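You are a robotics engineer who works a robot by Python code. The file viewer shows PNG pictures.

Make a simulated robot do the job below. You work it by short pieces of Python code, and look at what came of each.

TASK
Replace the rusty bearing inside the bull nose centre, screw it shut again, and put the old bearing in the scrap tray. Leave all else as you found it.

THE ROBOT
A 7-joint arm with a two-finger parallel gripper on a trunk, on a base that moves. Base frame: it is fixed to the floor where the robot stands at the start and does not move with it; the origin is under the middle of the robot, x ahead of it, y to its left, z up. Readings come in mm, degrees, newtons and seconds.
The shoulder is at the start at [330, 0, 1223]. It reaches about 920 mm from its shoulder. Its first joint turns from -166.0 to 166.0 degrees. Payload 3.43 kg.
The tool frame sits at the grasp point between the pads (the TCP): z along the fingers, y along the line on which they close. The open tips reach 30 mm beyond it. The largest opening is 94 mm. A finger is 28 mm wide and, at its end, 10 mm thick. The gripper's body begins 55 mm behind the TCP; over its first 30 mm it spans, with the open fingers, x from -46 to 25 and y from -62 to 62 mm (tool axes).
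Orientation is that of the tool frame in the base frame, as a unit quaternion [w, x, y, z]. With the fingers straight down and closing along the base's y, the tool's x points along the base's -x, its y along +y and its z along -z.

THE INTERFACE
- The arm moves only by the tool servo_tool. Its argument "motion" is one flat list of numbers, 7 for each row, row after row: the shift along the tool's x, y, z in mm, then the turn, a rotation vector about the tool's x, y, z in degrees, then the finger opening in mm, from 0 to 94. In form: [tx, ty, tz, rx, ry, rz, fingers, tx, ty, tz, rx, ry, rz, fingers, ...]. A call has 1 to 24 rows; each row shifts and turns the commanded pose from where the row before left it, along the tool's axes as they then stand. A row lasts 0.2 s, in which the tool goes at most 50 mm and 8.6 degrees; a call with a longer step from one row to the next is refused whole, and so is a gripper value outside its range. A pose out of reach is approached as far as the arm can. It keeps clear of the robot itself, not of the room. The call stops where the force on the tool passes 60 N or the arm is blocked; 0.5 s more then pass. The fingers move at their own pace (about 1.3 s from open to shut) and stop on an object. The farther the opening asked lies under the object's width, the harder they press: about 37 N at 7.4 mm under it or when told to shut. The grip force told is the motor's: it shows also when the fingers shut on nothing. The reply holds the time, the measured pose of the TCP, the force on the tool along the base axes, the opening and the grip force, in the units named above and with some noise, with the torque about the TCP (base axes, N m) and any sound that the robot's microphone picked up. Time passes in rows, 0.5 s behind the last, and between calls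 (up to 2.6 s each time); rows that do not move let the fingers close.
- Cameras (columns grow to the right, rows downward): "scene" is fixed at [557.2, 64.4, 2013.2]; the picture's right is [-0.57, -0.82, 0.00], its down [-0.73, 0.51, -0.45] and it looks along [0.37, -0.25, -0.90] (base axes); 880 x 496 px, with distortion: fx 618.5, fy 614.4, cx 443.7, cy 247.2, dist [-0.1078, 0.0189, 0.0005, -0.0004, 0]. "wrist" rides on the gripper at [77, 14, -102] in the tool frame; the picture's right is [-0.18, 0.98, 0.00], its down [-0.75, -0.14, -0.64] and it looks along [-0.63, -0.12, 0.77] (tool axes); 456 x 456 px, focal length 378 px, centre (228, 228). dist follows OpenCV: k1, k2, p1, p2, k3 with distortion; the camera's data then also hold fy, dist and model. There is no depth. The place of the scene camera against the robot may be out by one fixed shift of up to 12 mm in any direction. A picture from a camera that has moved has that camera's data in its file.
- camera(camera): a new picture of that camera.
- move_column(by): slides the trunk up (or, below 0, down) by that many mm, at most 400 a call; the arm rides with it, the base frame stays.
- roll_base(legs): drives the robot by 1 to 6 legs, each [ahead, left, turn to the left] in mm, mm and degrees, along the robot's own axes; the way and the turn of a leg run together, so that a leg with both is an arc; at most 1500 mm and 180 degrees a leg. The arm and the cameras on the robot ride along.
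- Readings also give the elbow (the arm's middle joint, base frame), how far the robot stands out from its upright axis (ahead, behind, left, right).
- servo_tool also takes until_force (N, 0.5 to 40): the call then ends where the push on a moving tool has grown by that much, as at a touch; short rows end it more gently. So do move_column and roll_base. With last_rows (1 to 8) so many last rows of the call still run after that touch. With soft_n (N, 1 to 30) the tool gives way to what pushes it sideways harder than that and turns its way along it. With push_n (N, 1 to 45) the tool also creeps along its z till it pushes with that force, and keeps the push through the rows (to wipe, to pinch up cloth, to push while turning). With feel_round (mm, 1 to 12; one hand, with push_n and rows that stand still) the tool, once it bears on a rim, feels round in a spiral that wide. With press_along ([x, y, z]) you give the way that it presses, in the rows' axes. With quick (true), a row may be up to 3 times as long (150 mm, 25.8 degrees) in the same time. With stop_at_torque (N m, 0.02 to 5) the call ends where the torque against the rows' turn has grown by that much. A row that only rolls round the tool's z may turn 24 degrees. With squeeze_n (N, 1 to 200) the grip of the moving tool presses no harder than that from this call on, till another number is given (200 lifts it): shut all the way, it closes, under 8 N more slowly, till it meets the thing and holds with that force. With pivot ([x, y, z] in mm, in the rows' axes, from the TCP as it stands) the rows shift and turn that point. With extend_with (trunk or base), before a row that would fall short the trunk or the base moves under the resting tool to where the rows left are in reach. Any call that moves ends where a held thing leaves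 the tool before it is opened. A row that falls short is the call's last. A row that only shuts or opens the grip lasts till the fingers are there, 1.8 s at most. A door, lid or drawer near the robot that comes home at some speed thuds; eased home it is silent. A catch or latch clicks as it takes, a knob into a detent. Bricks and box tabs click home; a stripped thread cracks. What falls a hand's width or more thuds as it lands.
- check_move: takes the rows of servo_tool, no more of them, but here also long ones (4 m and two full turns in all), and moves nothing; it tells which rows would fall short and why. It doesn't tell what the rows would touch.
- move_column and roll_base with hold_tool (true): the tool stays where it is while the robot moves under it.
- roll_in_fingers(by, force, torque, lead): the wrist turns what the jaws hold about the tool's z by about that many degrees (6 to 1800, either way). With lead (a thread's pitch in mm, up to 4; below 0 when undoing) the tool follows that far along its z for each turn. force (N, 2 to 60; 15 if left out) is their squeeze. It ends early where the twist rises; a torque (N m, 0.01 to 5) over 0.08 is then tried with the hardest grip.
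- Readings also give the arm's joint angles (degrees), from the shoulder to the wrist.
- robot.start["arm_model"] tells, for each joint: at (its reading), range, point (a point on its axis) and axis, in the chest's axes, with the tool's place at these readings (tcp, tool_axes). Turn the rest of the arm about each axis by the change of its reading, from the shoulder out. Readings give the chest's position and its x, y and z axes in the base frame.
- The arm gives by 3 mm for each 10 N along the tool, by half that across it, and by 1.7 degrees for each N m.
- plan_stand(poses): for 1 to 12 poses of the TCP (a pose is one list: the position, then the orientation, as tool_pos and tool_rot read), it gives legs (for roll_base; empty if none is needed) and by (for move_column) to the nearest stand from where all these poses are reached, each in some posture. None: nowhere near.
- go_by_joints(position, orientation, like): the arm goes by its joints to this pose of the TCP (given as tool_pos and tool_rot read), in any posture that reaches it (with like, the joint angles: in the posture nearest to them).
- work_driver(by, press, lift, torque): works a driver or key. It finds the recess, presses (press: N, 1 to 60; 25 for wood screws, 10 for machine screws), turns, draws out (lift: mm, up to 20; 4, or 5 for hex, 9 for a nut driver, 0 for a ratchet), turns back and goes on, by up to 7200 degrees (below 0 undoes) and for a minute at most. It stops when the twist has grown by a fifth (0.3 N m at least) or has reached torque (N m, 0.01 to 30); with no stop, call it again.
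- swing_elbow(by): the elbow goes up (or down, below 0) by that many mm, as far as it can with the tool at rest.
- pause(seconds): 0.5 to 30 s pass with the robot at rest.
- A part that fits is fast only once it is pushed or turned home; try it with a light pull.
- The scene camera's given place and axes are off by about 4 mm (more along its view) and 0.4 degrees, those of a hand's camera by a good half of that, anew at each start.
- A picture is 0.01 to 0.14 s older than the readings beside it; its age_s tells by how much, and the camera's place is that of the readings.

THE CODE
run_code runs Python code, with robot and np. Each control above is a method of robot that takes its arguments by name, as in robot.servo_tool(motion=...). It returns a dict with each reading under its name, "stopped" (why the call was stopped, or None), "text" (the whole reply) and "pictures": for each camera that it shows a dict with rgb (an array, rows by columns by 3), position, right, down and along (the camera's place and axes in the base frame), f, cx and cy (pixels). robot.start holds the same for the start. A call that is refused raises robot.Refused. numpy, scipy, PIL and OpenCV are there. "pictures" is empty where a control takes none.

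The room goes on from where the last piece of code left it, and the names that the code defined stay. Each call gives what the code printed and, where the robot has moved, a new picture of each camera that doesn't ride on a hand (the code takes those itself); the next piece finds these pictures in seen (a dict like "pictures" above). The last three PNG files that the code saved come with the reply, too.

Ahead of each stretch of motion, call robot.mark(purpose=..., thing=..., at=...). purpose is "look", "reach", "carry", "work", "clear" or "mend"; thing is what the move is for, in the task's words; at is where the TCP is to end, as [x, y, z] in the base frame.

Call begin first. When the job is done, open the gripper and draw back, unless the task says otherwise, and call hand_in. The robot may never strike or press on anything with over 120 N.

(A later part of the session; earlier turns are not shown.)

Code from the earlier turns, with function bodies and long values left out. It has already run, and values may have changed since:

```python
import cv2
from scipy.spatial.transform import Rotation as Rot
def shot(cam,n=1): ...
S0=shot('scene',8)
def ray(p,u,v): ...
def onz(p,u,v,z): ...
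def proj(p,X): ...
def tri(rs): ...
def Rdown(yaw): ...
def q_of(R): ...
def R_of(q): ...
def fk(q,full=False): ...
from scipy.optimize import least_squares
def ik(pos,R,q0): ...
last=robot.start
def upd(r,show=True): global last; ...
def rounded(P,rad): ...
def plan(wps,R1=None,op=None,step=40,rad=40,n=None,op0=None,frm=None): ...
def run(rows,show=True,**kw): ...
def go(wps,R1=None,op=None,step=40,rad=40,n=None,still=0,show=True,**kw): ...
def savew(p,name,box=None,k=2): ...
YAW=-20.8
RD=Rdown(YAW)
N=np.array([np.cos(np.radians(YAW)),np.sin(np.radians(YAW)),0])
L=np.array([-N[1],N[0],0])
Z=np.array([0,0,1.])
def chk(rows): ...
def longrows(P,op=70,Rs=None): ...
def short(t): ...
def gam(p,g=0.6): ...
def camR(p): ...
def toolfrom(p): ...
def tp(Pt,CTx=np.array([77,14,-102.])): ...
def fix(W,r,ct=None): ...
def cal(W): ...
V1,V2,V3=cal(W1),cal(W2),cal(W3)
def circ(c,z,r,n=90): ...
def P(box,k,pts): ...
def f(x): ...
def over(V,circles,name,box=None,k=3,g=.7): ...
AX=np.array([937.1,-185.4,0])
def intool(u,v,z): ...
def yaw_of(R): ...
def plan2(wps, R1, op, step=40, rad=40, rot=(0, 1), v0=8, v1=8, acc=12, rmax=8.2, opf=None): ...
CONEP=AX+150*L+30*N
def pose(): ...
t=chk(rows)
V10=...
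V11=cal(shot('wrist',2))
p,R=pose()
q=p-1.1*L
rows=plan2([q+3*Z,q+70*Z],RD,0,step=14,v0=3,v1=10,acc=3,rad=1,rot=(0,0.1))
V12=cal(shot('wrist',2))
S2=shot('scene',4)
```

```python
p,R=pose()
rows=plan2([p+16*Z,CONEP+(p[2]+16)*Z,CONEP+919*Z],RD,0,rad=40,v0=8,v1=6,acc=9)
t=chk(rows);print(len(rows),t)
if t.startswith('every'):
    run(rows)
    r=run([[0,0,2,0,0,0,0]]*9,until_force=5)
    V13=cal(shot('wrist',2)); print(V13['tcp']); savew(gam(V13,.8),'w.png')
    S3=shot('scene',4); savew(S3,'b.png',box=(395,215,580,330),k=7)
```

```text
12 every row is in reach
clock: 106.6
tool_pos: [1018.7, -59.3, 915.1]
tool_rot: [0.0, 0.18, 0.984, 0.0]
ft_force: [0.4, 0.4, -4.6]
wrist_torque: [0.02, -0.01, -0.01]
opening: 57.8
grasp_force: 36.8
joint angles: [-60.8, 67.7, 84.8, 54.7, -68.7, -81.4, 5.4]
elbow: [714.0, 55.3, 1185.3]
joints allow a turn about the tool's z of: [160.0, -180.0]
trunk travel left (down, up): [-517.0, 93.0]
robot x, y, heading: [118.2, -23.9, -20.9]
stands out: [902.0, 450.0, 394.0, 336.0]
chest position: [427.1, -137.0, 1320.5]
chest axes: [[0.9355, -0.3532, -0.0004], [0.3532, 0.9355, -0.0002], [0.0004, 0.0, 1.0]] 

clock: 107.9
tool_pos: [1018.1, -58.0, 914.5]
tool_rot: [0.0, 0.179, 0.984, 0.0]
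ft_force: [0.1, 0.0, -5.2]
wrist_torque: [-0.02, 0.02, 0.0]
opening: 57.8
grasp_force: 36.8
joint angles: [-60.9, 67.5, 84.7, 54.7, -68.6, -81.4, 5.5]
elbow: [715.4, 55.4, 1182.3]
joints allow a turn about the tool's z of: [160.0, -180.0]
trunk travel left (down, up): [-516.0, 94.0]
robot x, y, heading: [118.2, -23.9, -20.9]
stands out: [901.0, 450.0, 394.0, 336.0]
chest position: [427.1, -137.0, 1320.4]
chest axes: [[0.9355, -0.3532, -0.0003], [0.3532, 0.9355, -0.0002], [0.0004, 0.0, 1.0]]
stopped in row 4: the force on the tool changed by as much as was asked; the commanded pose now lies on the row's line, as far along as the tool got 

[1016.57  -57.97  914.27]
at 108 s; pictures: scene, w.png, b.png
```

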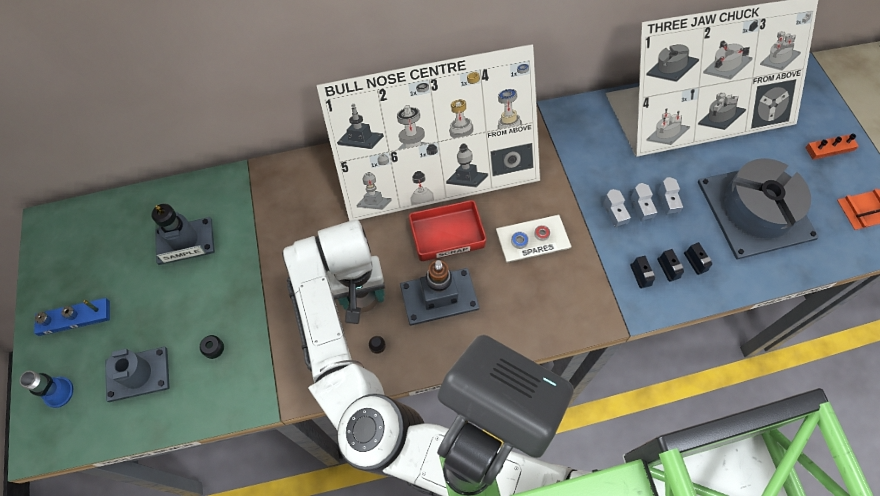

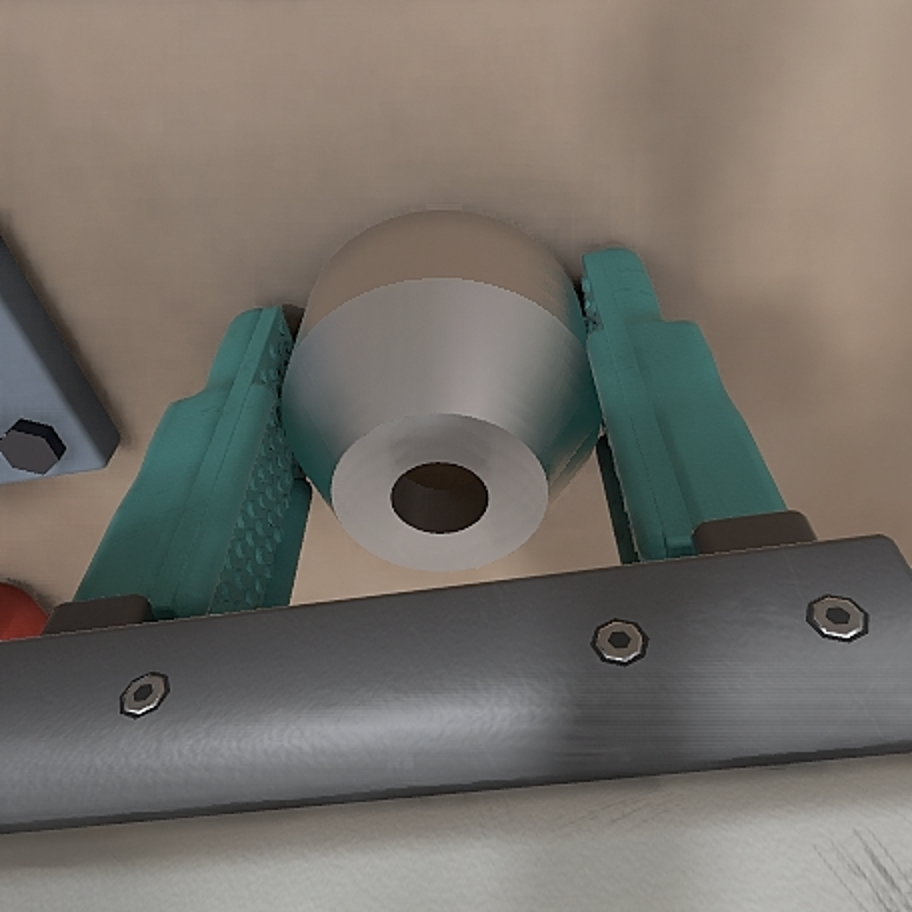

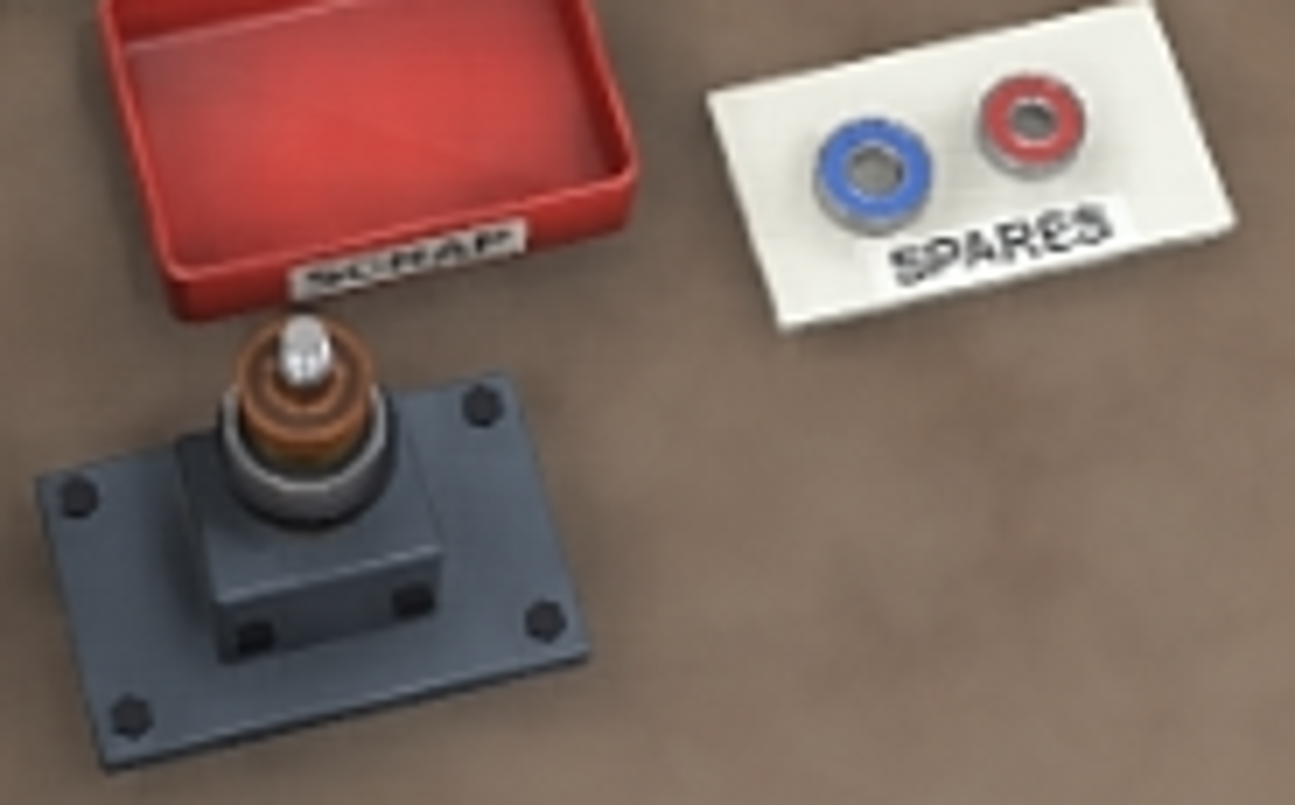

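```python
r=run([[0,0,1.5,0,0,0,0]],show=False); print(r['ft_force'],r['tool_pos'])
p,R=pose(); CONESET=p.copy()
robot.mark(purpose='clear',thing='cone of the bull nose centre',at=list(map(float,p)))
r=run([[0,0,0,0,0,0,72]],show=False); print(r['ft_force'],r['tool_pos'],r.get('sound'))
V14=cal(shot('wrist',2))
p,R=pose()
rows=plan2([p*[1,1,0]+1094*Z,AX+1094*Z,AX+1068*Z],RD,72,rad=26,opf=lambda d,S: 72 if d<70 else 52)
t=chk(rows);print(len(rows),t)
if t.startswith('every'):
    robot.mark(purpose='reach',thing='rusty bearing',at=list(map(float,AX+1040*Z)))
    run(rows)
    V15=cal(shot('wrist',3)); print(V15['tcp'])
    over(V15,[],'w.png',box=(160,40,290,200),k=8)
```

```text
[-0.3, -1.2, 0.8] [1018.6, -57.6, 914.4]
[-0.6, 1.2, -0.6] [1017.7, -57.6, 913.4] None
11 every row is in reach
clock: 112.1
tool_pos: [937.0, -184.6, 1067.3]
tool_rot: [0.001, 0.179, 0.984, 0.0]
ft_force: [-0.1, -0.4, -0.4]
wrist_torque: [-0.02, 0.03, -0.03]
opening: 51.8
grasp_force: 0.0
joint angles: [-60.9, 75.5, 80.7, 87.8, -74.9, -98.3, -24.5]
elbow: [726.2, 66.6, 1234.4]
joints allow a turn about the tool's z of: [180.0, -150.0]
trunk travel left (down, up): [-516.0, 94.0]
robot x, y, heading: [118.2, -23.9, -20.9]
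stands out: [896.0, 450.0, 375.0, 336.0]
chest position: [426.9, -137.0, 1321.0]
chest axes: [[0.9355, -0.3533, -0.0002], [0.3533, 0.9355, -0.0001], [0.0002, 0.0, 1.0]] 

[ 935.21 -187.09 1067.97]
at 112 s; pictures: scene, w.png
```

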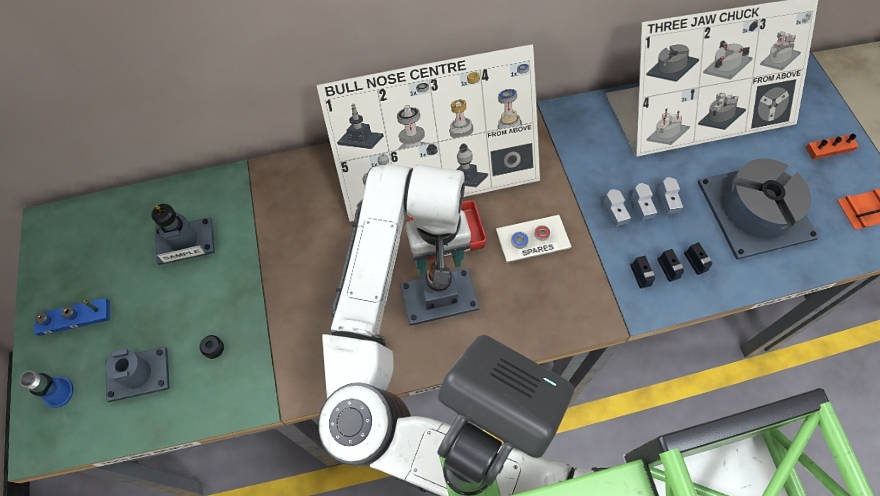

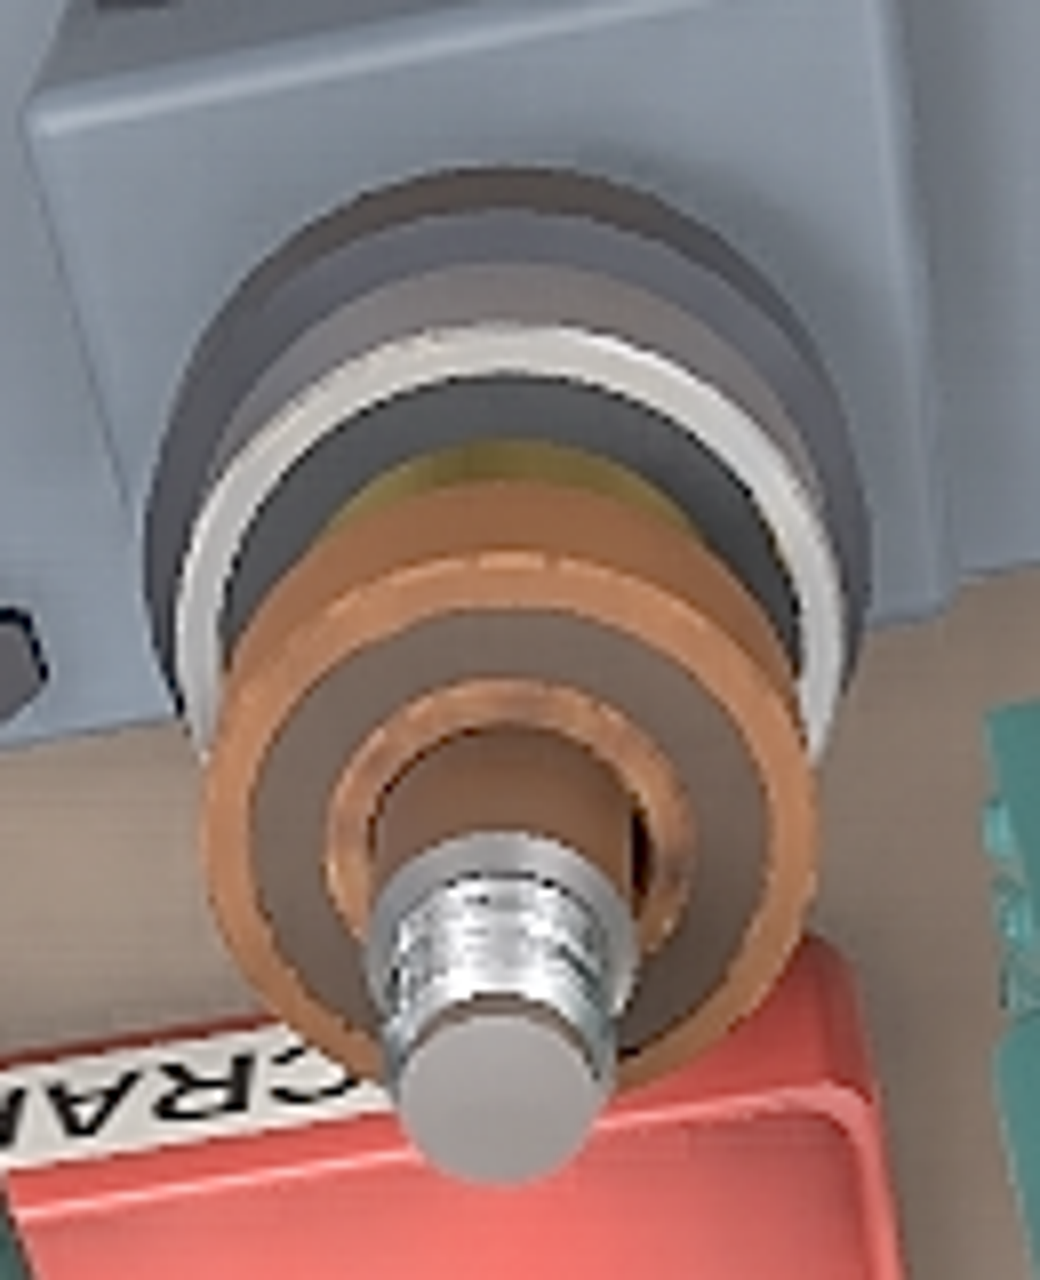

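```python
def fitc(V,pts,z=None,c=None,r=None):
    def un(x):
        x=list(x); cc=c if c is not None else np.array([x.pop(0),x.pop(0)]); zz=z if z is not None else x.pop(0); rr=r if r is not None else x.pop(0); return cc,zz,rr
    def f(x):
        cc,zz,rr=un(x); return [np.linalg.norm(onz(V,u,v,zz)[:2]-cc[:2])-rr for u,v in pts]
    z0=z if z is not None else V['position'][2]-150
    x0=([] if c is not None else list(np.mean([onz(V,u,v,z0)[:2] for u,v in pts],0)))+([] if z is not None else [z0])+([] if r is not None else [15])
    s=least_squares(f,x0); cc,zz,rr=un(s.x); return np.array([cc[0],cc[1],zz,2*rr,np.std(s.fun)])
b=(160,40)
top=P(b,8,[(497,1013),(397,1100),(598,1100),(497,1186)])
print('stud tri',tri([ray(V15,160+497/8,40+1100/8),ray(V10,140+565/7,50+920/7),ray(V11,110+531/5,80+1005/5)]))
c=fitc(V15,top,z=1041); print('stud',c)
for k,pts in dict(shoulder=[(500,830),(365,965),(638,965)],rtop=[(510,549),(199,840),(821,840),(290,1028),(735,1025)],rbot=[(510,479),(330,535),(700,535),(260,610),(760,610)],rbore=[(510,724),(368,850),(652,850)],spbot=[(510,440),(400,465),(625,468),(340,515),(690,520)],btop=[(510,321),(175,640),(843,640)],bbot=[(510,261),(300,345),(730,350)],ftop=[(510,208),(144,560),(872,560)]).items():
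    print(k,fitc(V15,P(b,8,pts),c=c[:2]))
print('rtop free',fitc(V15,P(b,8,[(510,549),(199,840),(821,840),(290,1028),(735,1025)]),r=17.5))
savew(gam(V15),'w.png',box=(0,150,90,230),k=10)
savew(gam(V3),'b.png',box=(0,135,90,215),k=10)
```

```text
stud tri (array([ 936.19, -185.78, 1042.59]), [np.float64(0.8623125017352862), np.float64(0.6397926940726197), np.float64(0.22424264148805004)])
stud [ 936.48 -186.96 1041.     10.01    0.02]
shoulder [ 936.48 -186.96 1026.51   14.63    0.03]
rtop [ 936.48 -186.96 1014.56   34.91    0.3 ]
rbot [ 936.48 -186.96 1003.83   34.3     0.34]
rbore [ 936.48 -186.96 1015.41   15.91    0.33]
spbot [ 936.48 -186.96  990.44   28.45    0.21]
btop [ 936.48 -186.96  989.67   41.74    0.1 ]
bbot [ 936.48 -186.96  976.16   39.99    0.17]
ftop [ 936.48 -186.96  978.34   47.57    0.04]
rtop free [ 936.89 -186.76 1014.13   35.      0.04]
at 112 s; pictures: w.png, b.png
```

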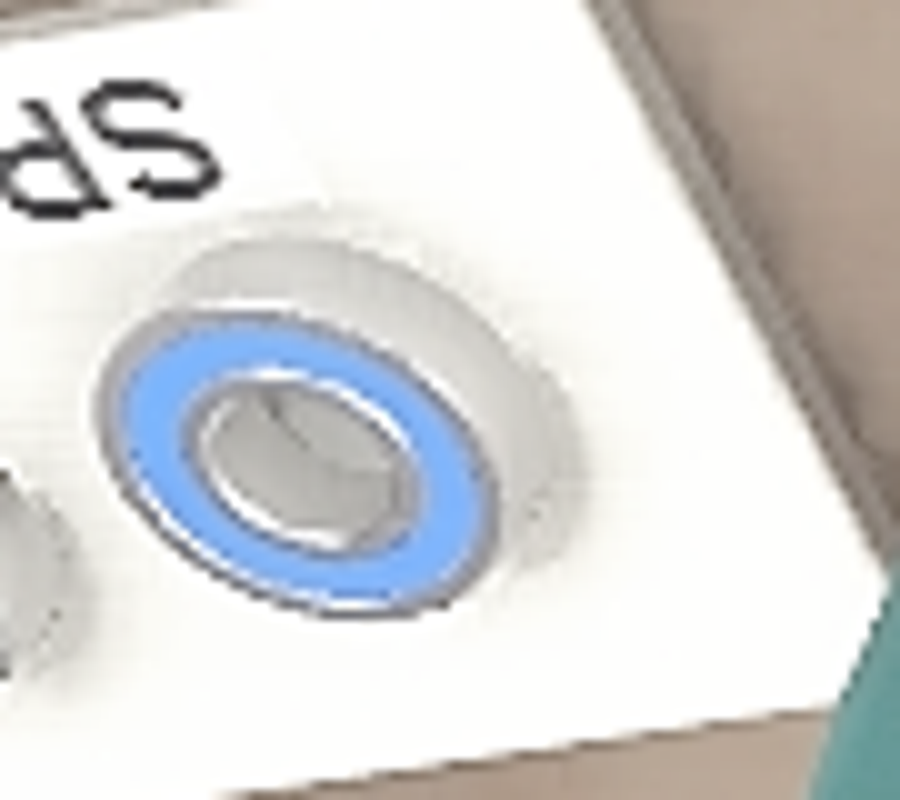

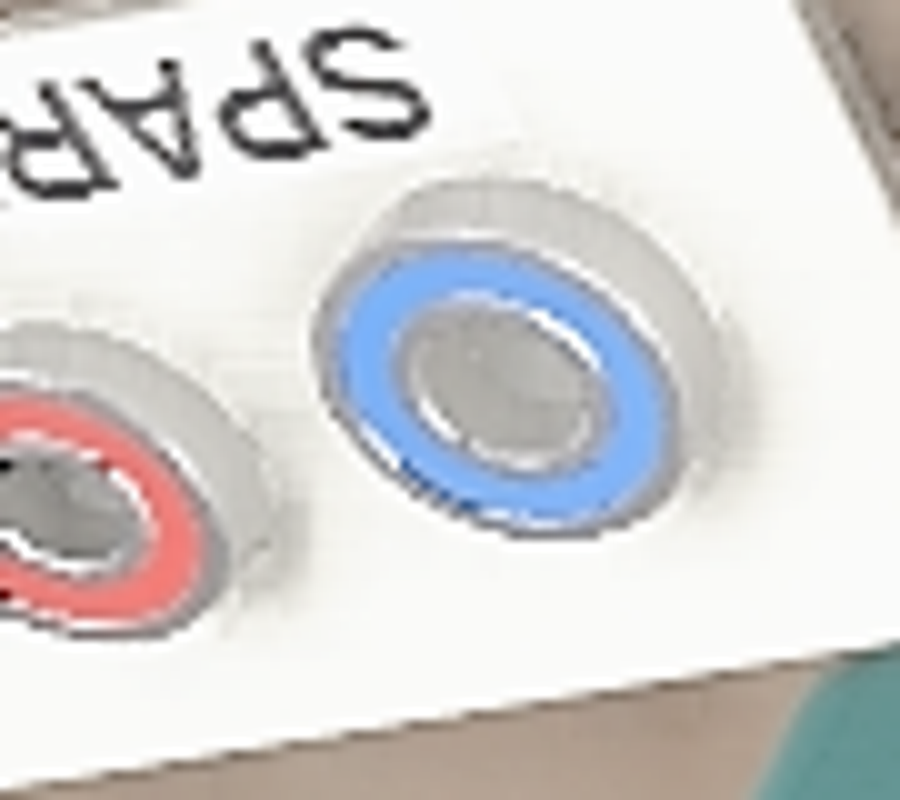

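```python
print('blue',fitc(V15,P((0,150),10,[(95,405),(220,308),(500,505),(370,618),(170,545),(410,380)]),z=893),fitc(V3,P((0,135),10,[(311,345),(450,241),(683,425),(555,540),(380,470),(610,300)]),z=893))
print(tri([ray(V15,29.8,196.2),ray(V3,49.8,173.8),ray(V2,158/3,657/3)]))
p,R=pose()
tgt=p+np.array([936.7,-186.85,1034.7])-V15['tcp']
rows=plan2([tgt],RD,44,step=20,v0=8,v1=4,acc=6)
run(rows+[[0,0,0,0,0,0,0]],squeeze_n=25)
V16=cal(shot('wrist',2)); print(V16['tcp'])
over(V16,[],'w.png',box=(140,80,300,290),k=6)
```

```text
blue [ 943.08 -394.82  893.     33.54    0.36] [ 944.87 -392.66  893.     33.84    0.21]
(array([ 942.84, -392.77,  894.03]), [np.float64(0.686726795648123), np.float64(1.684616320374035), np.float64(1.0121758219895782)])
clock: 114.1
tool_pos: [938.8, -185.6, 1035.1]
tool_rot: [0.0, 0.185, 0.983, -0.001]
ft_force: [0.0, -0.5, 1.3]
wrist_torque: [0.02, 0.03, 0.0]
opening: 34.0
grasp_force: 21.8
joint angles: [-60.9, 72.7, 82.4, 86.2, -72.3, -96.1, -22.7]
elbow: [720.6, 64.6, 1216.5]
joints allow a turn about the tool's z of: [190.0, -160.0]
trunk travel left (down, up): [-516.0, 94.0]
robot x, y, heading: [118.2, -23.9, -20.9]
stands out: [895.0, 450.0, 371.0, 336.0]
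chest position: [426.9, -137.0, 1321.0]
chest axes: [[0.9355, -0.3532, -0.0002], [0.3532, 0.9355, -0.0001], [0.0002, 0.0, 1.0]] 

[ 937.64 -186.62 1034.19]
at 114 s; pictures: scene, w.png
```

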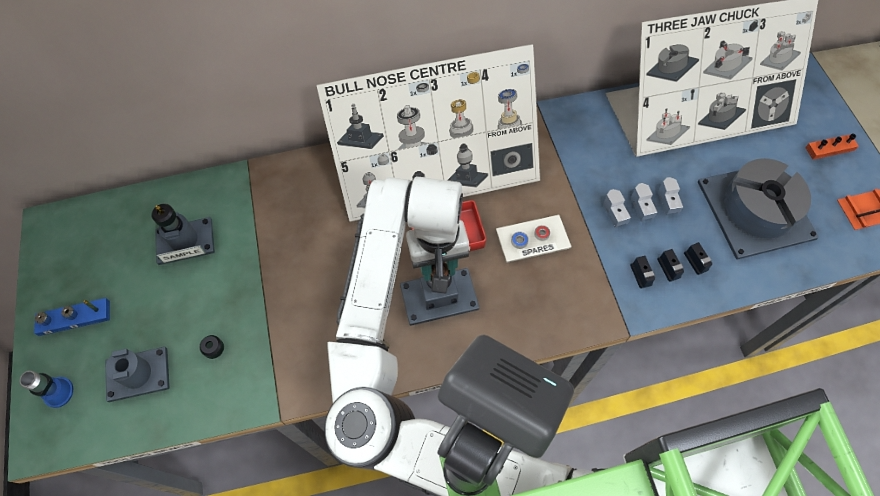

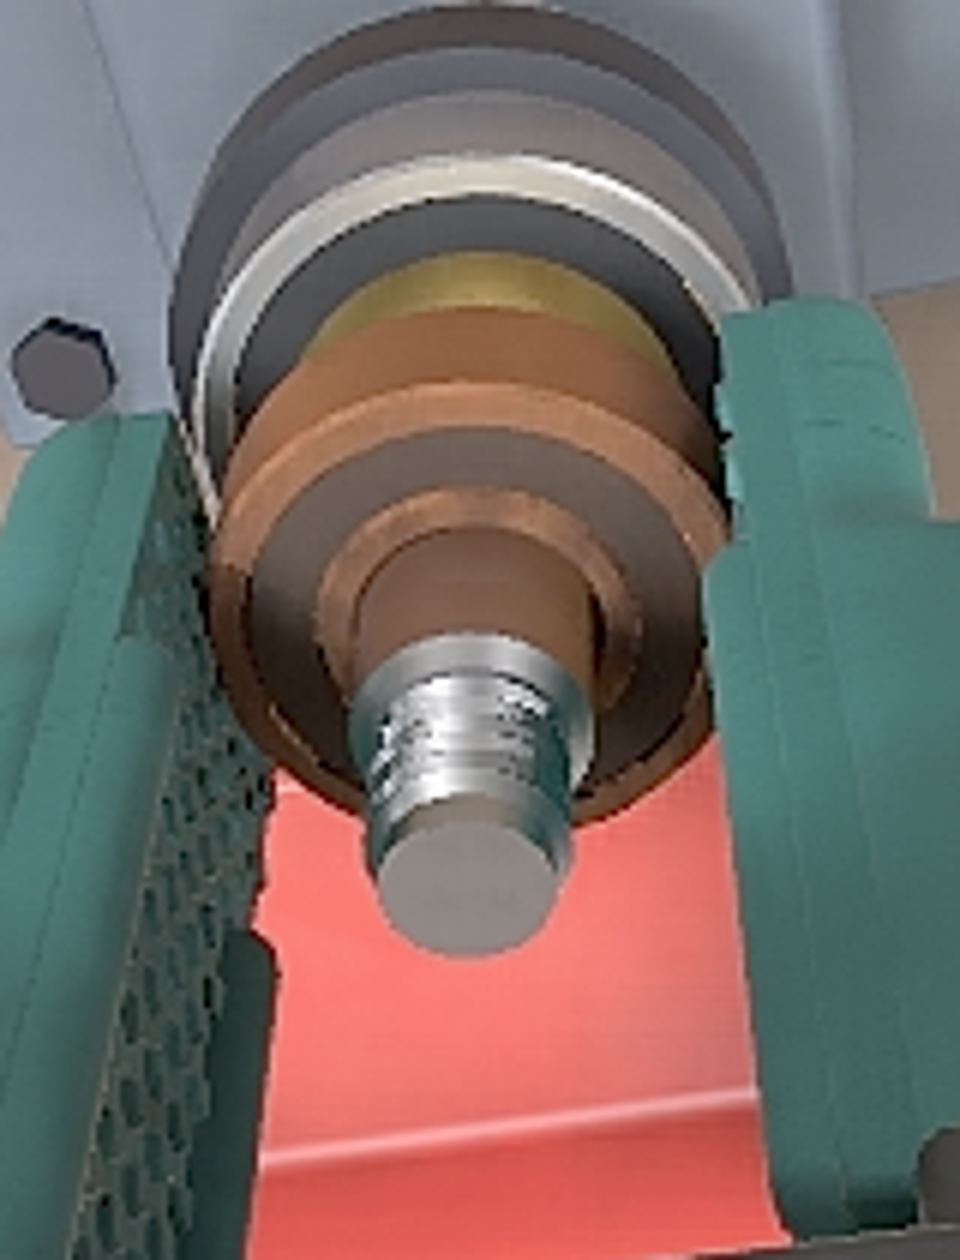

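```python
p,R=pose(); BGRIP=p.copy()
def NL(X): return np.array([(X-AX)@N,(X-AX)@L,X[2]])
for k,a,b_ in (('rimBL',(V3,840/3,703/3),(V2,780/3,815/3)),('rimBR',(V3,462/3,758/3),(V2,437/3,857/3)),('floorBL',(V3,822/3,643/3),(V2,765/3,758/3)),('floorBR',(V3,476/3,696/3),(V2,455/3,800/3))):
    print(k,NL(tri([ray(*a),ray(*b_)])[0]))
print('rimFL',NL(onz(V3,812/3,455/3,909)),'rimFR',NL(onz(S0,385+705/7,190+350/7,909)),NL(onz(S0,385+240/7,190+452/7,909)))
print('board',NL(onz(V3,700/3,728/3,880)),NL(onz(S0,349,221,879)),NL(onz(S0,540,180,879)))
for z in (1100,1130,1160): print(NL(onz(S0,317,85,z)),NL(onz(S0,533,45,z)))
TRAY=AX+126*N-62*L
robot.mark(purpose='carry',thing='rusty bearing',at=list(map(float,TRAY+913*Z)))
r=run([[0,0,-d,0,0,0,0] for d in (3,6,8,9,9,6,3)])
V17=cal(shot('wrist',3)); print(V17['tcp'])
over(V17,[],'w.png',box=(140,50,300,240),k=6)
```

```text
rimBL [183.72  17.97 909.85]
rimBR [ 185.24 -119.64  908.14]
floorBL [174.16  14.81 887.4 ]
floorBR [ 175.23 -113.36  886.82]
rimFL [ 87.97  20.07 909.  ] rimFR [  84.53 -120.28  909.  ] [ 85.    16.41 909.  ]
board [212.7  -35.69 880.  ] [211.84 139.64 879.  ] [ 212.42 -281.3   879.  ]
[ 396.91  140.01 1100.  ] [ 396.3  -296.05 1100.  ]
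[ 369.29  138.65 1130.  ] [ 368.7  -283.09 1130.  ]
[ 341.67  137.29 1160.  ] [ 341.1  -270.12 1160.  ]
clock: 115.8
tool_pos: [939.4, -184.2, 1077.5]
tool_rot: [0.0, 0.185, 0.983, -0.001]
ft_force: [0.5, -0.3, 0.5]
wrist_torque: [0.0, -0.03, -0.02]
opening: 33.9
grasp_force: 21.8
joint angles: [-60.6, 76.3, 79.8, 87.2, -75.8, -99.2, -23.8]
elbow: [727.2, 64.7, 1241.2]
joints allow a turn about the tool's z of: [160.0, -150.0]
trunk travel left (down, up): [-516.0, 94.0]
robot x, y, heading: [118.2, -23.9, -20.9]
stands out: [898.0, 450.0, 375.0, 336.0]
chest position: [426.9, -137.0, 1320.5]
chest axes: [[0.9355, -0.3532, -0.0002], [0.3532, 0.9355, -0.0001], [0.0002, 0.0, 1.0]] 

[ 939.3  -186.36 1077.45]
at 116 s; pictures: scene, w.png
```

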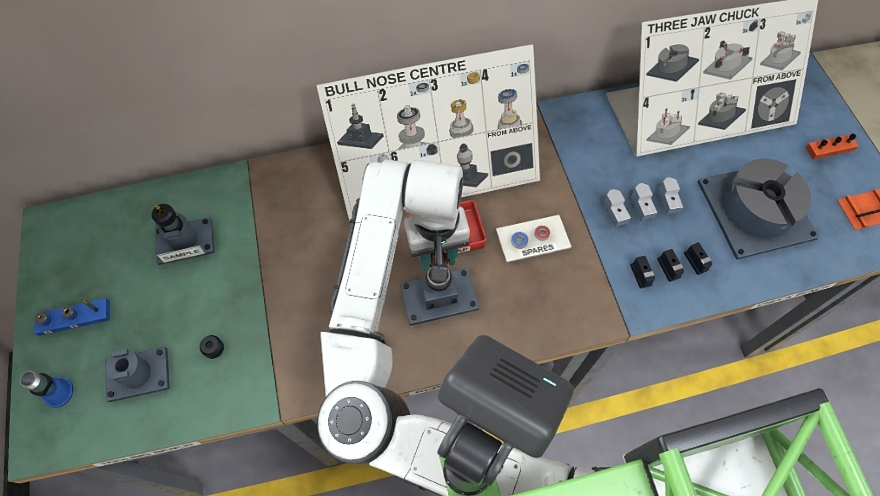

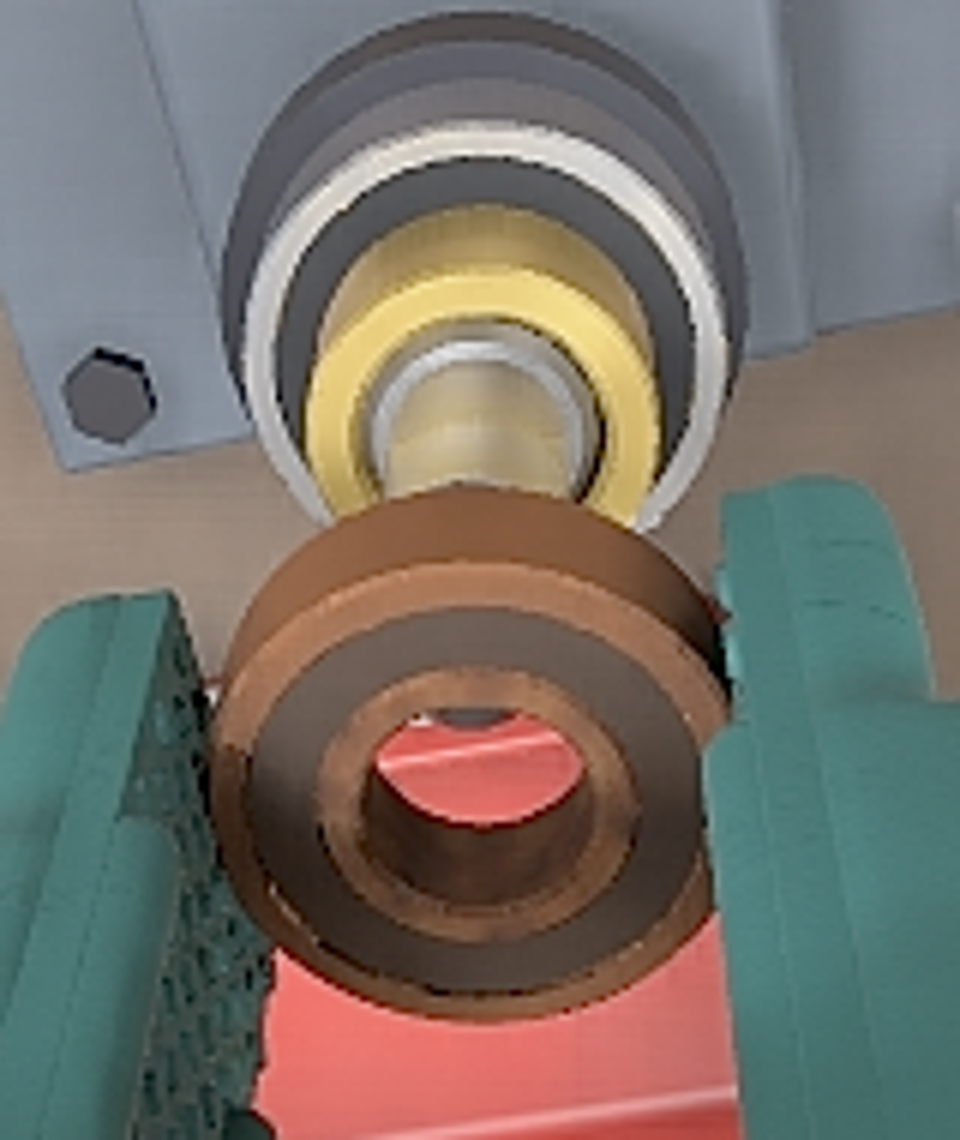

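```python
p,R=pose()
rows=plan2([p+14*Z,TRAY+(p[2]+14)*Z,TRAY+922*Z],Rdown(YAW+25),0,rad=45,v0=8,v1=6,acc=9,rot=(0.03,0.6))
t=chk(rows);print(len(rows),t)
if t.startswith('every'):
    r=run(rows)
    if not r['stopped'] and 'out of reach' not in r['text']:
        r=run([[0,0,2,0,0,0,0]]*10,until_force=3)
    V18=cal(shot('wrist',2)); print(V18['tcp']); savew(gam(V18,.8),'w.png')
```

```text
11 every row is in reach
clock: 118.4
tool_pos: [1031.9, -288.6, 923.2]
tool_rot: [0.003, -0.037, 0.999, -0.001]
ft_force: [0.0, 0.8, 0.2]
wrist_torque: [-0.03, 0.01, -0.01]
opening: 33.9
grasp_force: 21.1
joint angles: [-34.8, 68.0, 79.6, 46.7, -66.9, -81.9, -36.6]
elbow: [777.4, -87.0, 1192.7]
joints allow a turn about the tool's z of: [210.0, -140.0]
trunk travel left (down, up): [-516.0, 94.0]
robot x, y, heading: [118.2, -23.9, -20.9]
stands out: [999.0, 450.0, 323.0, 336.0]
chest position: [427.0, -137.2, 1320.8]
chest axes: [[0.9355, -0.3532, -0.0003], [0.3532, 0.9355, 0.0], [0.0003, -0.0001, 1.0]] 

clock: 120.3
tool_pos: [1034.3, -286.8, 914.5]
tool_rot: [0.003, -0.037, 0.999, -0.001]
ft_force: [0.8, -0.7, 0.0]
wrist_torque: [-0.01, -0.01, 0.01]
opening: 33.9
grasp_force: 21.7
joint angles: [-34.1, 67.3, 79.2, 44.8, -66.3, -80.9, -35.5]
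elbow: [770.1, -91.9, 1182.4]
joints allow a turn about the tool's z of: [210.0, -140.0]
trunk travel left (down, up): [-517.0, 93.0]
robot x, y, heading: [118.2, -23.9, -20.9]
stands out: [999.0, 450.0, 323.0, 336.0]
chest position: [427.0, -137.1, 1320.7]
chest axes: [[0.9355, -0.3532, -0.0002], [0.3532, 0.9355, -0.0001], [0.0002, 0.0, 1.0]]
stopped in row 7: the force on the tool changed by as much as was asked; the commanded pose now lies on the row's line, as far along as the tool got 

[1032.83 -288.36  914.32]
at 120 s; pictures: scene, w.png
```

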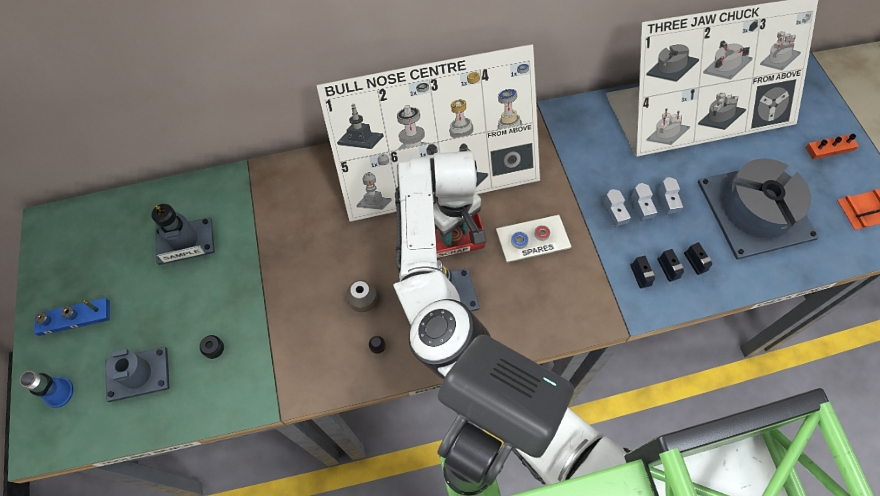

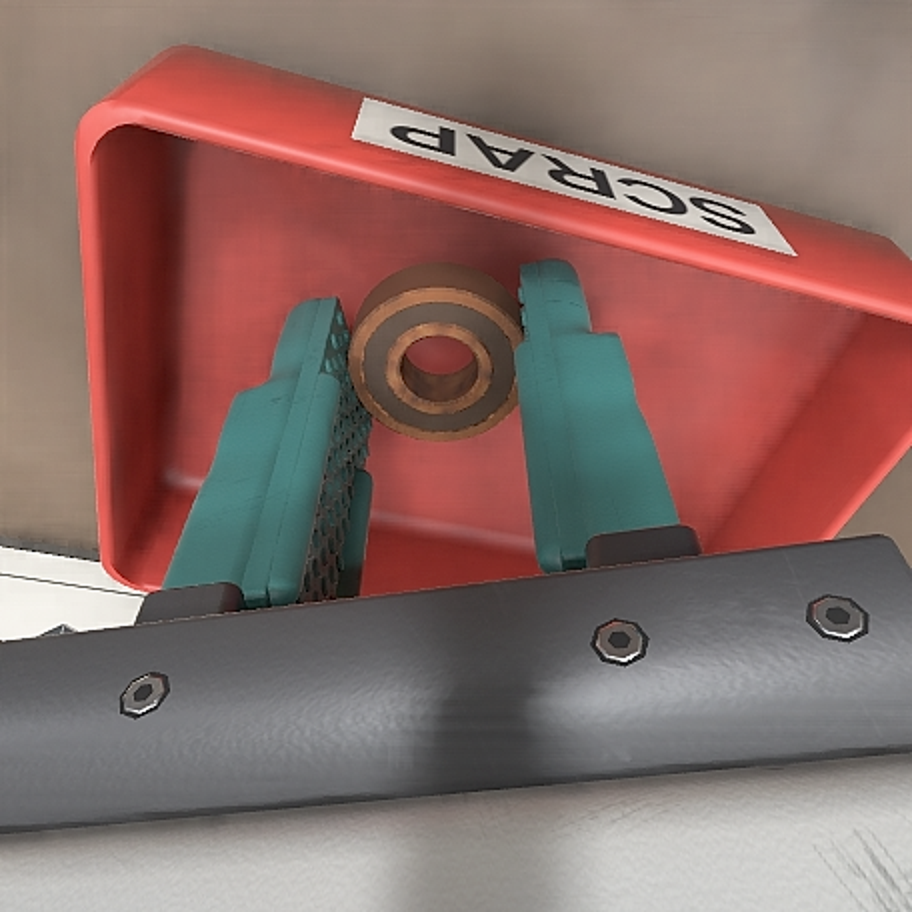

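```python
p,R=pose()
robot.mark(purpose='clear',thing='rusty bearing',at=list(map(float,p)))
run([[0,0,0,0,0,0,48]],show=False)
BL=np.array([943.8,-394,0])
p,R=pose()
rows=plan2([p*[1,1,0]+980*Z,BL+980*Z,BL+940*Z],Rdown(YAW+60),48,rad=30,rot=(0.18,0.85))
t=chk(rows);print(len(rows),t)
if t.startswith('every'):
    robot.mark(purpose='reach',thing='new blue bearing',at=list(map(float,BL+914*Z)))
    r=run(rows)
    V19=cal(shot('wrist',3)); print(V19['tcp']); savew(gam(V19,1),'w.png',box=(60,0,320,230),k=5)
```

```text
9 every row is in reach
clock: 123.2
tool_pos: [945.4, -395.1, 938.6]
tool_rot: [0.002, -0.336, 0.942, 0.001]
ft_force: [0.1, -0.1, 0.5]
wrist_torque: [-0.02, -0.04, -0.04]
opening: 47.9
grasp_force: 0.0
joint angles: [-30.3, 64.5, 78.1, 63.9, -61.7, -88.8, -91.2]
elbow: [764.2, -117.1, 1168.4]
joints allow a turn about the tool's z of: [260.0, -150.0]
trunk travel left (down, up): [-517.0, 93.0]
robot x, y, heading: [118.2, -23.9, -20.9]
stands out: [982.0, 450.0, 323.0, 336.0]
chest position: [426.5, -138.6, 1322.6]
chest axes: [[0.9355, -0.3533, -0.0003], [0.3533, 0.9355, 0.0], [0.0002, -0.0001, 1.0]] 

[ 942.93 -395.67  939.54]
at 123 s; pictures: scene, w.png
```

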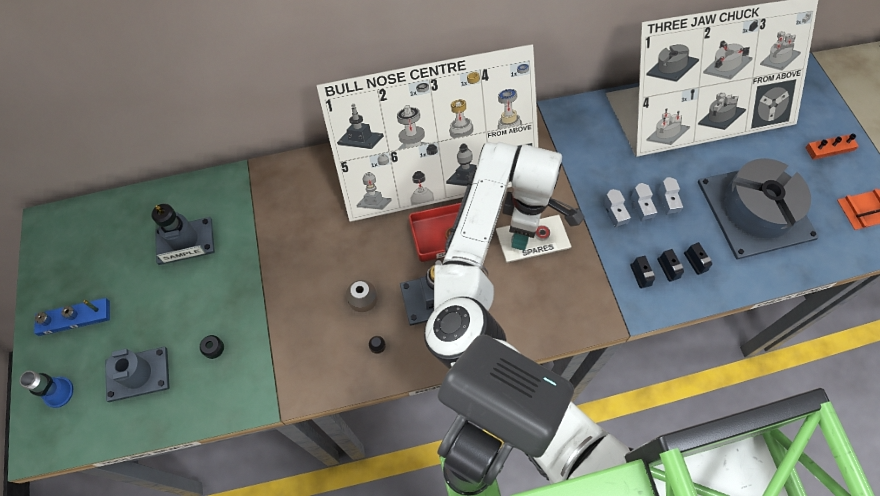

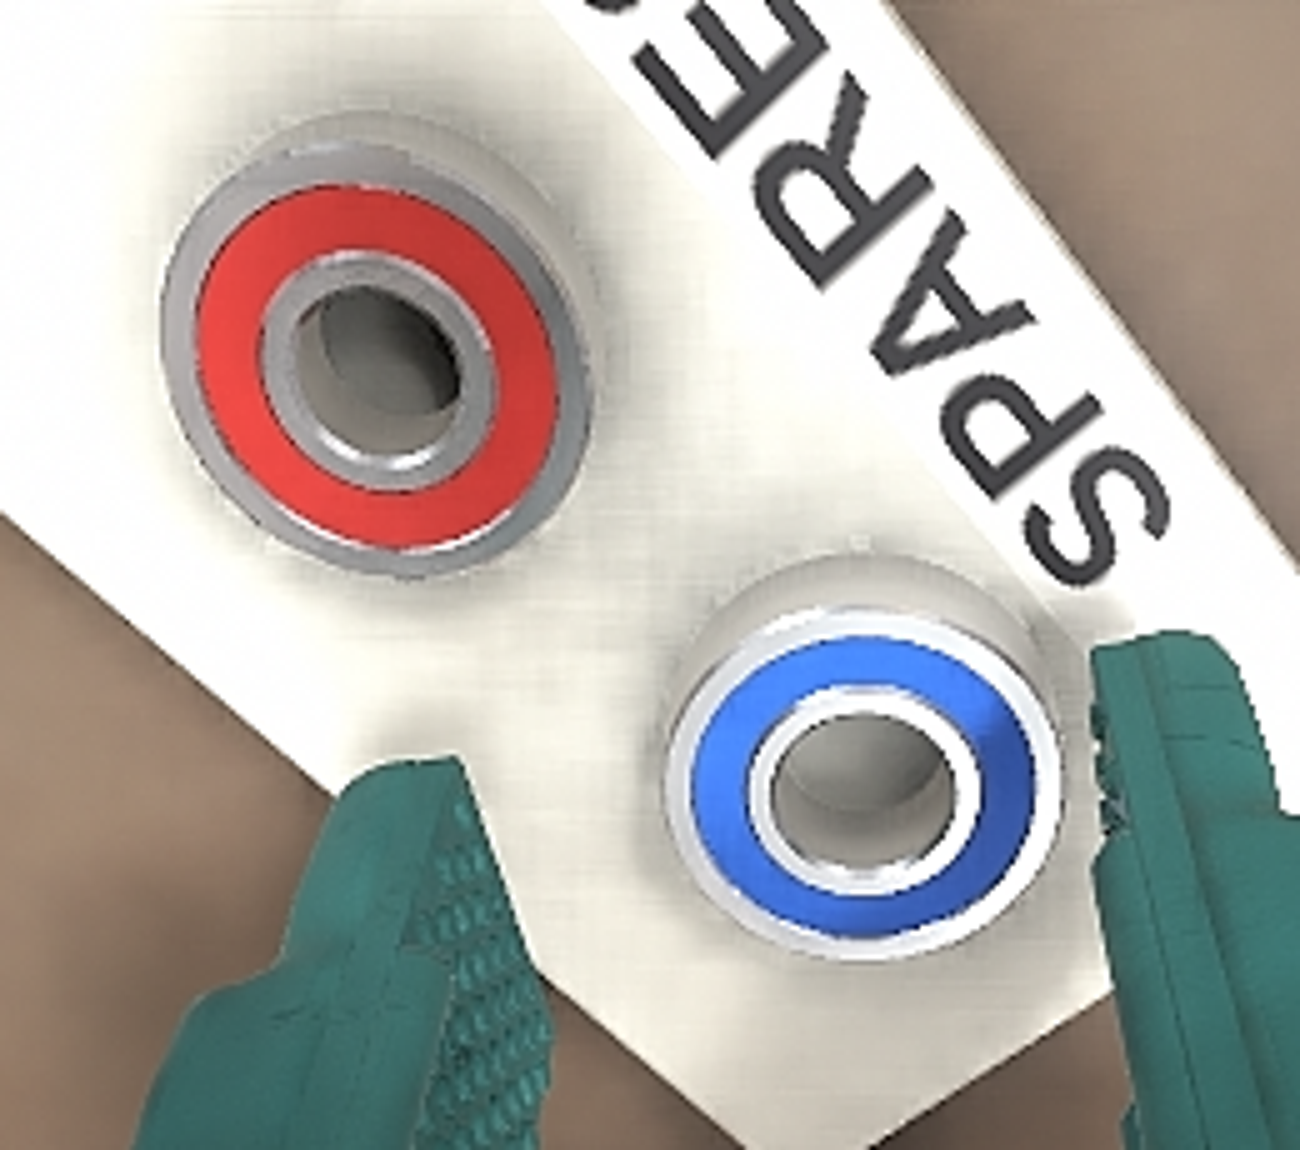

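```python
b=(60,0)
bo=P(b,5,[(862,604),(662,790),(1063,790),(862,962)]); bs=P(b,5,[(862,634),(690,790),(1036,790),(862,939)]); bb=P(b,5,[(863,713),(772,793),(955,793),(863,871)])
rs_=fitc(V15,P((160,40),8,[(510,606),(248,840),(771,840),(300,990),(720,990)]),z=1014.13); print('old seal',rs_)
cb=fitc(V19,bo,r=17.5);print('blue',cb, fitc(V19,bs,r=rs_[3]/2),'bore',fitc(V19,bb,z=cb[2]))
print('red',fitc(V19,P(b,5,[(345,141),(160,325),(592,400),(410,579)]),z=cb[2]-1),fitc(V19,P(b,5,[(365,286),(298,355),(461,380),(390,455)]),z=cb[2]-1))
print('old in grip',fitc(V17,P((140,50),6,[(480,560),(210,800),(478,1024),(290,965),(690,940),(700,665)]),r=17.5)[:3]-V17['tcp'])
```

```text
old seal [ 937.39 -187.11 1014.13   29.74    0.07]
blue [ 942.96 -389.77  895.25   35.      0.09] [ 942.25 -390.15  896.67   29.74    0.01] bore [ 942.83 -389.75  895.25   15.74    0.08]
red [ 929.63 -438.9   894.25   32.      0.  ] [ 929.38 -438.89  894.25   12.24    0.07]
old in grip [  0.58  -0.61 -21.17]
at 123 s; pictures: none, as the robot has not moved
```

```python
p,R=pose()
tgt=p+np.array([942.6,-389.9,916.8])-V19['tcp']
rows=plan2([tgt+12*Z,tgt],Rdown(YAW+60),45,step=10,v0=6,v1=3,acc=4,rad=8)
r=run(rows,show=False); print(r['ft_force'])
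V20=cal(shot('wrist',2)); print(V20['tcp'])
def bluefit(V):
    im=V['rgb'].astype(int); m=((im[...,2]-im[...,0])>45)&(im[...,2]-im[...,1]>20)
    cs,_=cv2.findContours(cv2.resize(m.astype(np.uint8),None,fx=4,fy=4,interpolation=cv2.INTER_NEAREST),cv2.RETR_EXTERNAL,cv2.CHAIN_APPROX_NONE)
    c=(max(cs,key=cv2.contourArea)[::12,0]+.5)/4
    return fitc(V,c,r=15.0)
print(bluefit(V19)); c=bluefit(V20); print(c,V20['R'].inv().apply(c[:3]-V20['tcp']))
d=V20['R'].inv().apply(c[:3]-V20['tcp'])
if abs(r['ft_force'][2])<3 and abs(d[0])<3 and d[2]<23.2:
    run([[0,0,0,0,0,0,0]],squeeze_n=25)
V21=cal(shot('wrist',3)); c=bluefit(V21); print(c,V21['R'].inv().apply(c[:3]-V21['tcp']))
over(V21,[],'w.png',box=(140,50,300,240),k=6,g=1)
```

```text
[2.1, -1.1, 1.9]
[ 941.41 -388.87  918.92]
[ 943.33 -389.57  894.43   30.      0.14]
[ 943.84 -388.5   894.76   30.      0.12] [-2.21 -1.21 24.15]
[ 943.81 -388.5   894.82   30.      0.15] [-2.19 -1.19 24.09]
at 125 s; pictures: scene, w.png
```

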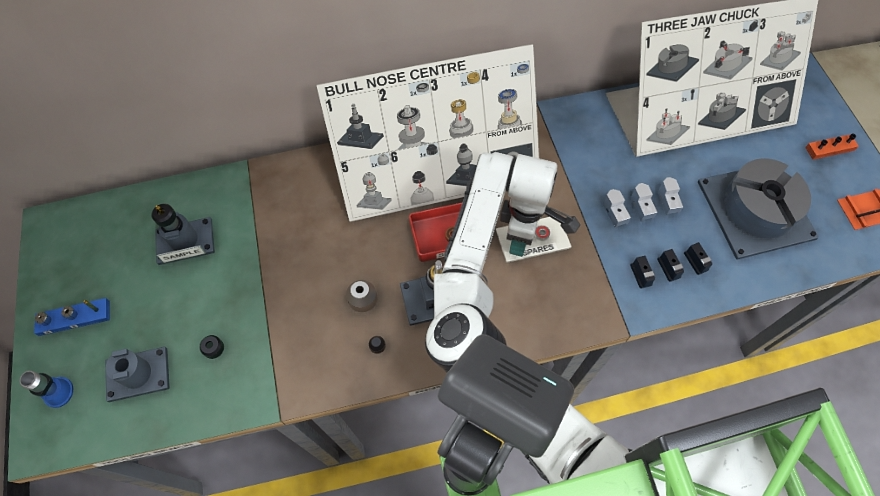

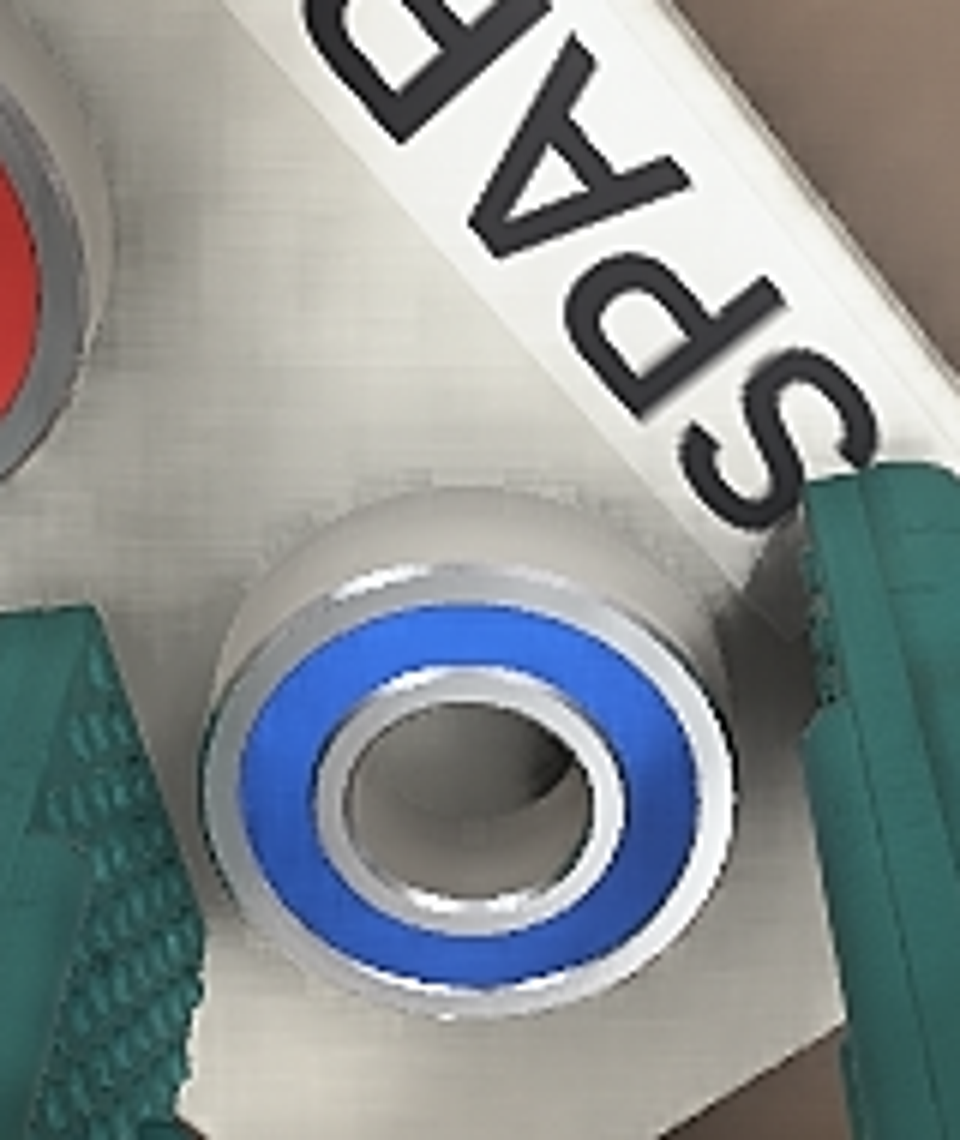

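```python
c=fitc(V21,P((140,50),6,[(470,561),(197,795),(738,795),(468,1019)]),r=17.5); d=V21['R'].inv().apply(c[:3]-V21['tcp']); print(d)
print(last['text'])
r=upd(robot.pause(seconds=0.5))
```

```text
[-1.29 -1.06 22.58]
clock: 124.5
tool_pos: [943.9, -390.5, 918.0]
tool_rot: [0.0, -0.336, 0.942, -0.001]
ft_force: [2.1, -1.1, 1.9]
wrist_torque: [0.01, -0.01, 0.01]
opening: 45.1
grasp_force: 0.1
joint angles: [-31.0, 62.5, 78.4, 63.1, -60.6, -87.1, -90.0]
elbow: [761.3, -116.5, 1163.5]
joints allow a turn about the tool's z of: [260.0, -90.0]
trunk travel left (down, up): [-517.0, 93.0]
robot x, y, heading: [118.2, -23.9, -20.9]
stands out: [979.0, 450.0, 324.0, 336.0]
chest position: [426.4, -138.5, 1322.6]
chest axes: [[0.9355, -0.3533, -0.0002], [0.3533, 0.9355, 0.0], [0.0002, 0.0, 1.0]]
clock: 125.0
tool_pos: [943.8, -390.4, 918.0]
tool_rot: [0.0, -0.336, 0.942, -0.001]
ft_force: [1.5, -0.9, 0.9]
mean force: [1.13, -0.82, 1.39]
wrist_torque: [0.04, -0.04, 0.01]
opening: 44.6
grasp_force: 0.1
joint angles: [-31.1, 62.6, 78.5, 63.2, -60.6, -87.1, -90.0]
elbow: [761.3, -116.5, 1163.5]
trunk travel left (down, up): [-517.0, 93.0]
robot x, y, heading: [118.2, -23.9, -20.9]
stands out: [979.0, 450.0, 324.0, 336.0]
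chest position: [426.4, -138.5, 1322.6]
chest axes: [[0.9355, -0.3533, -0.0002], [0.3533, 0.9355, 0.0], [0.0002, 0.0, 1.0]]
at 125 s; pictures: scene
```

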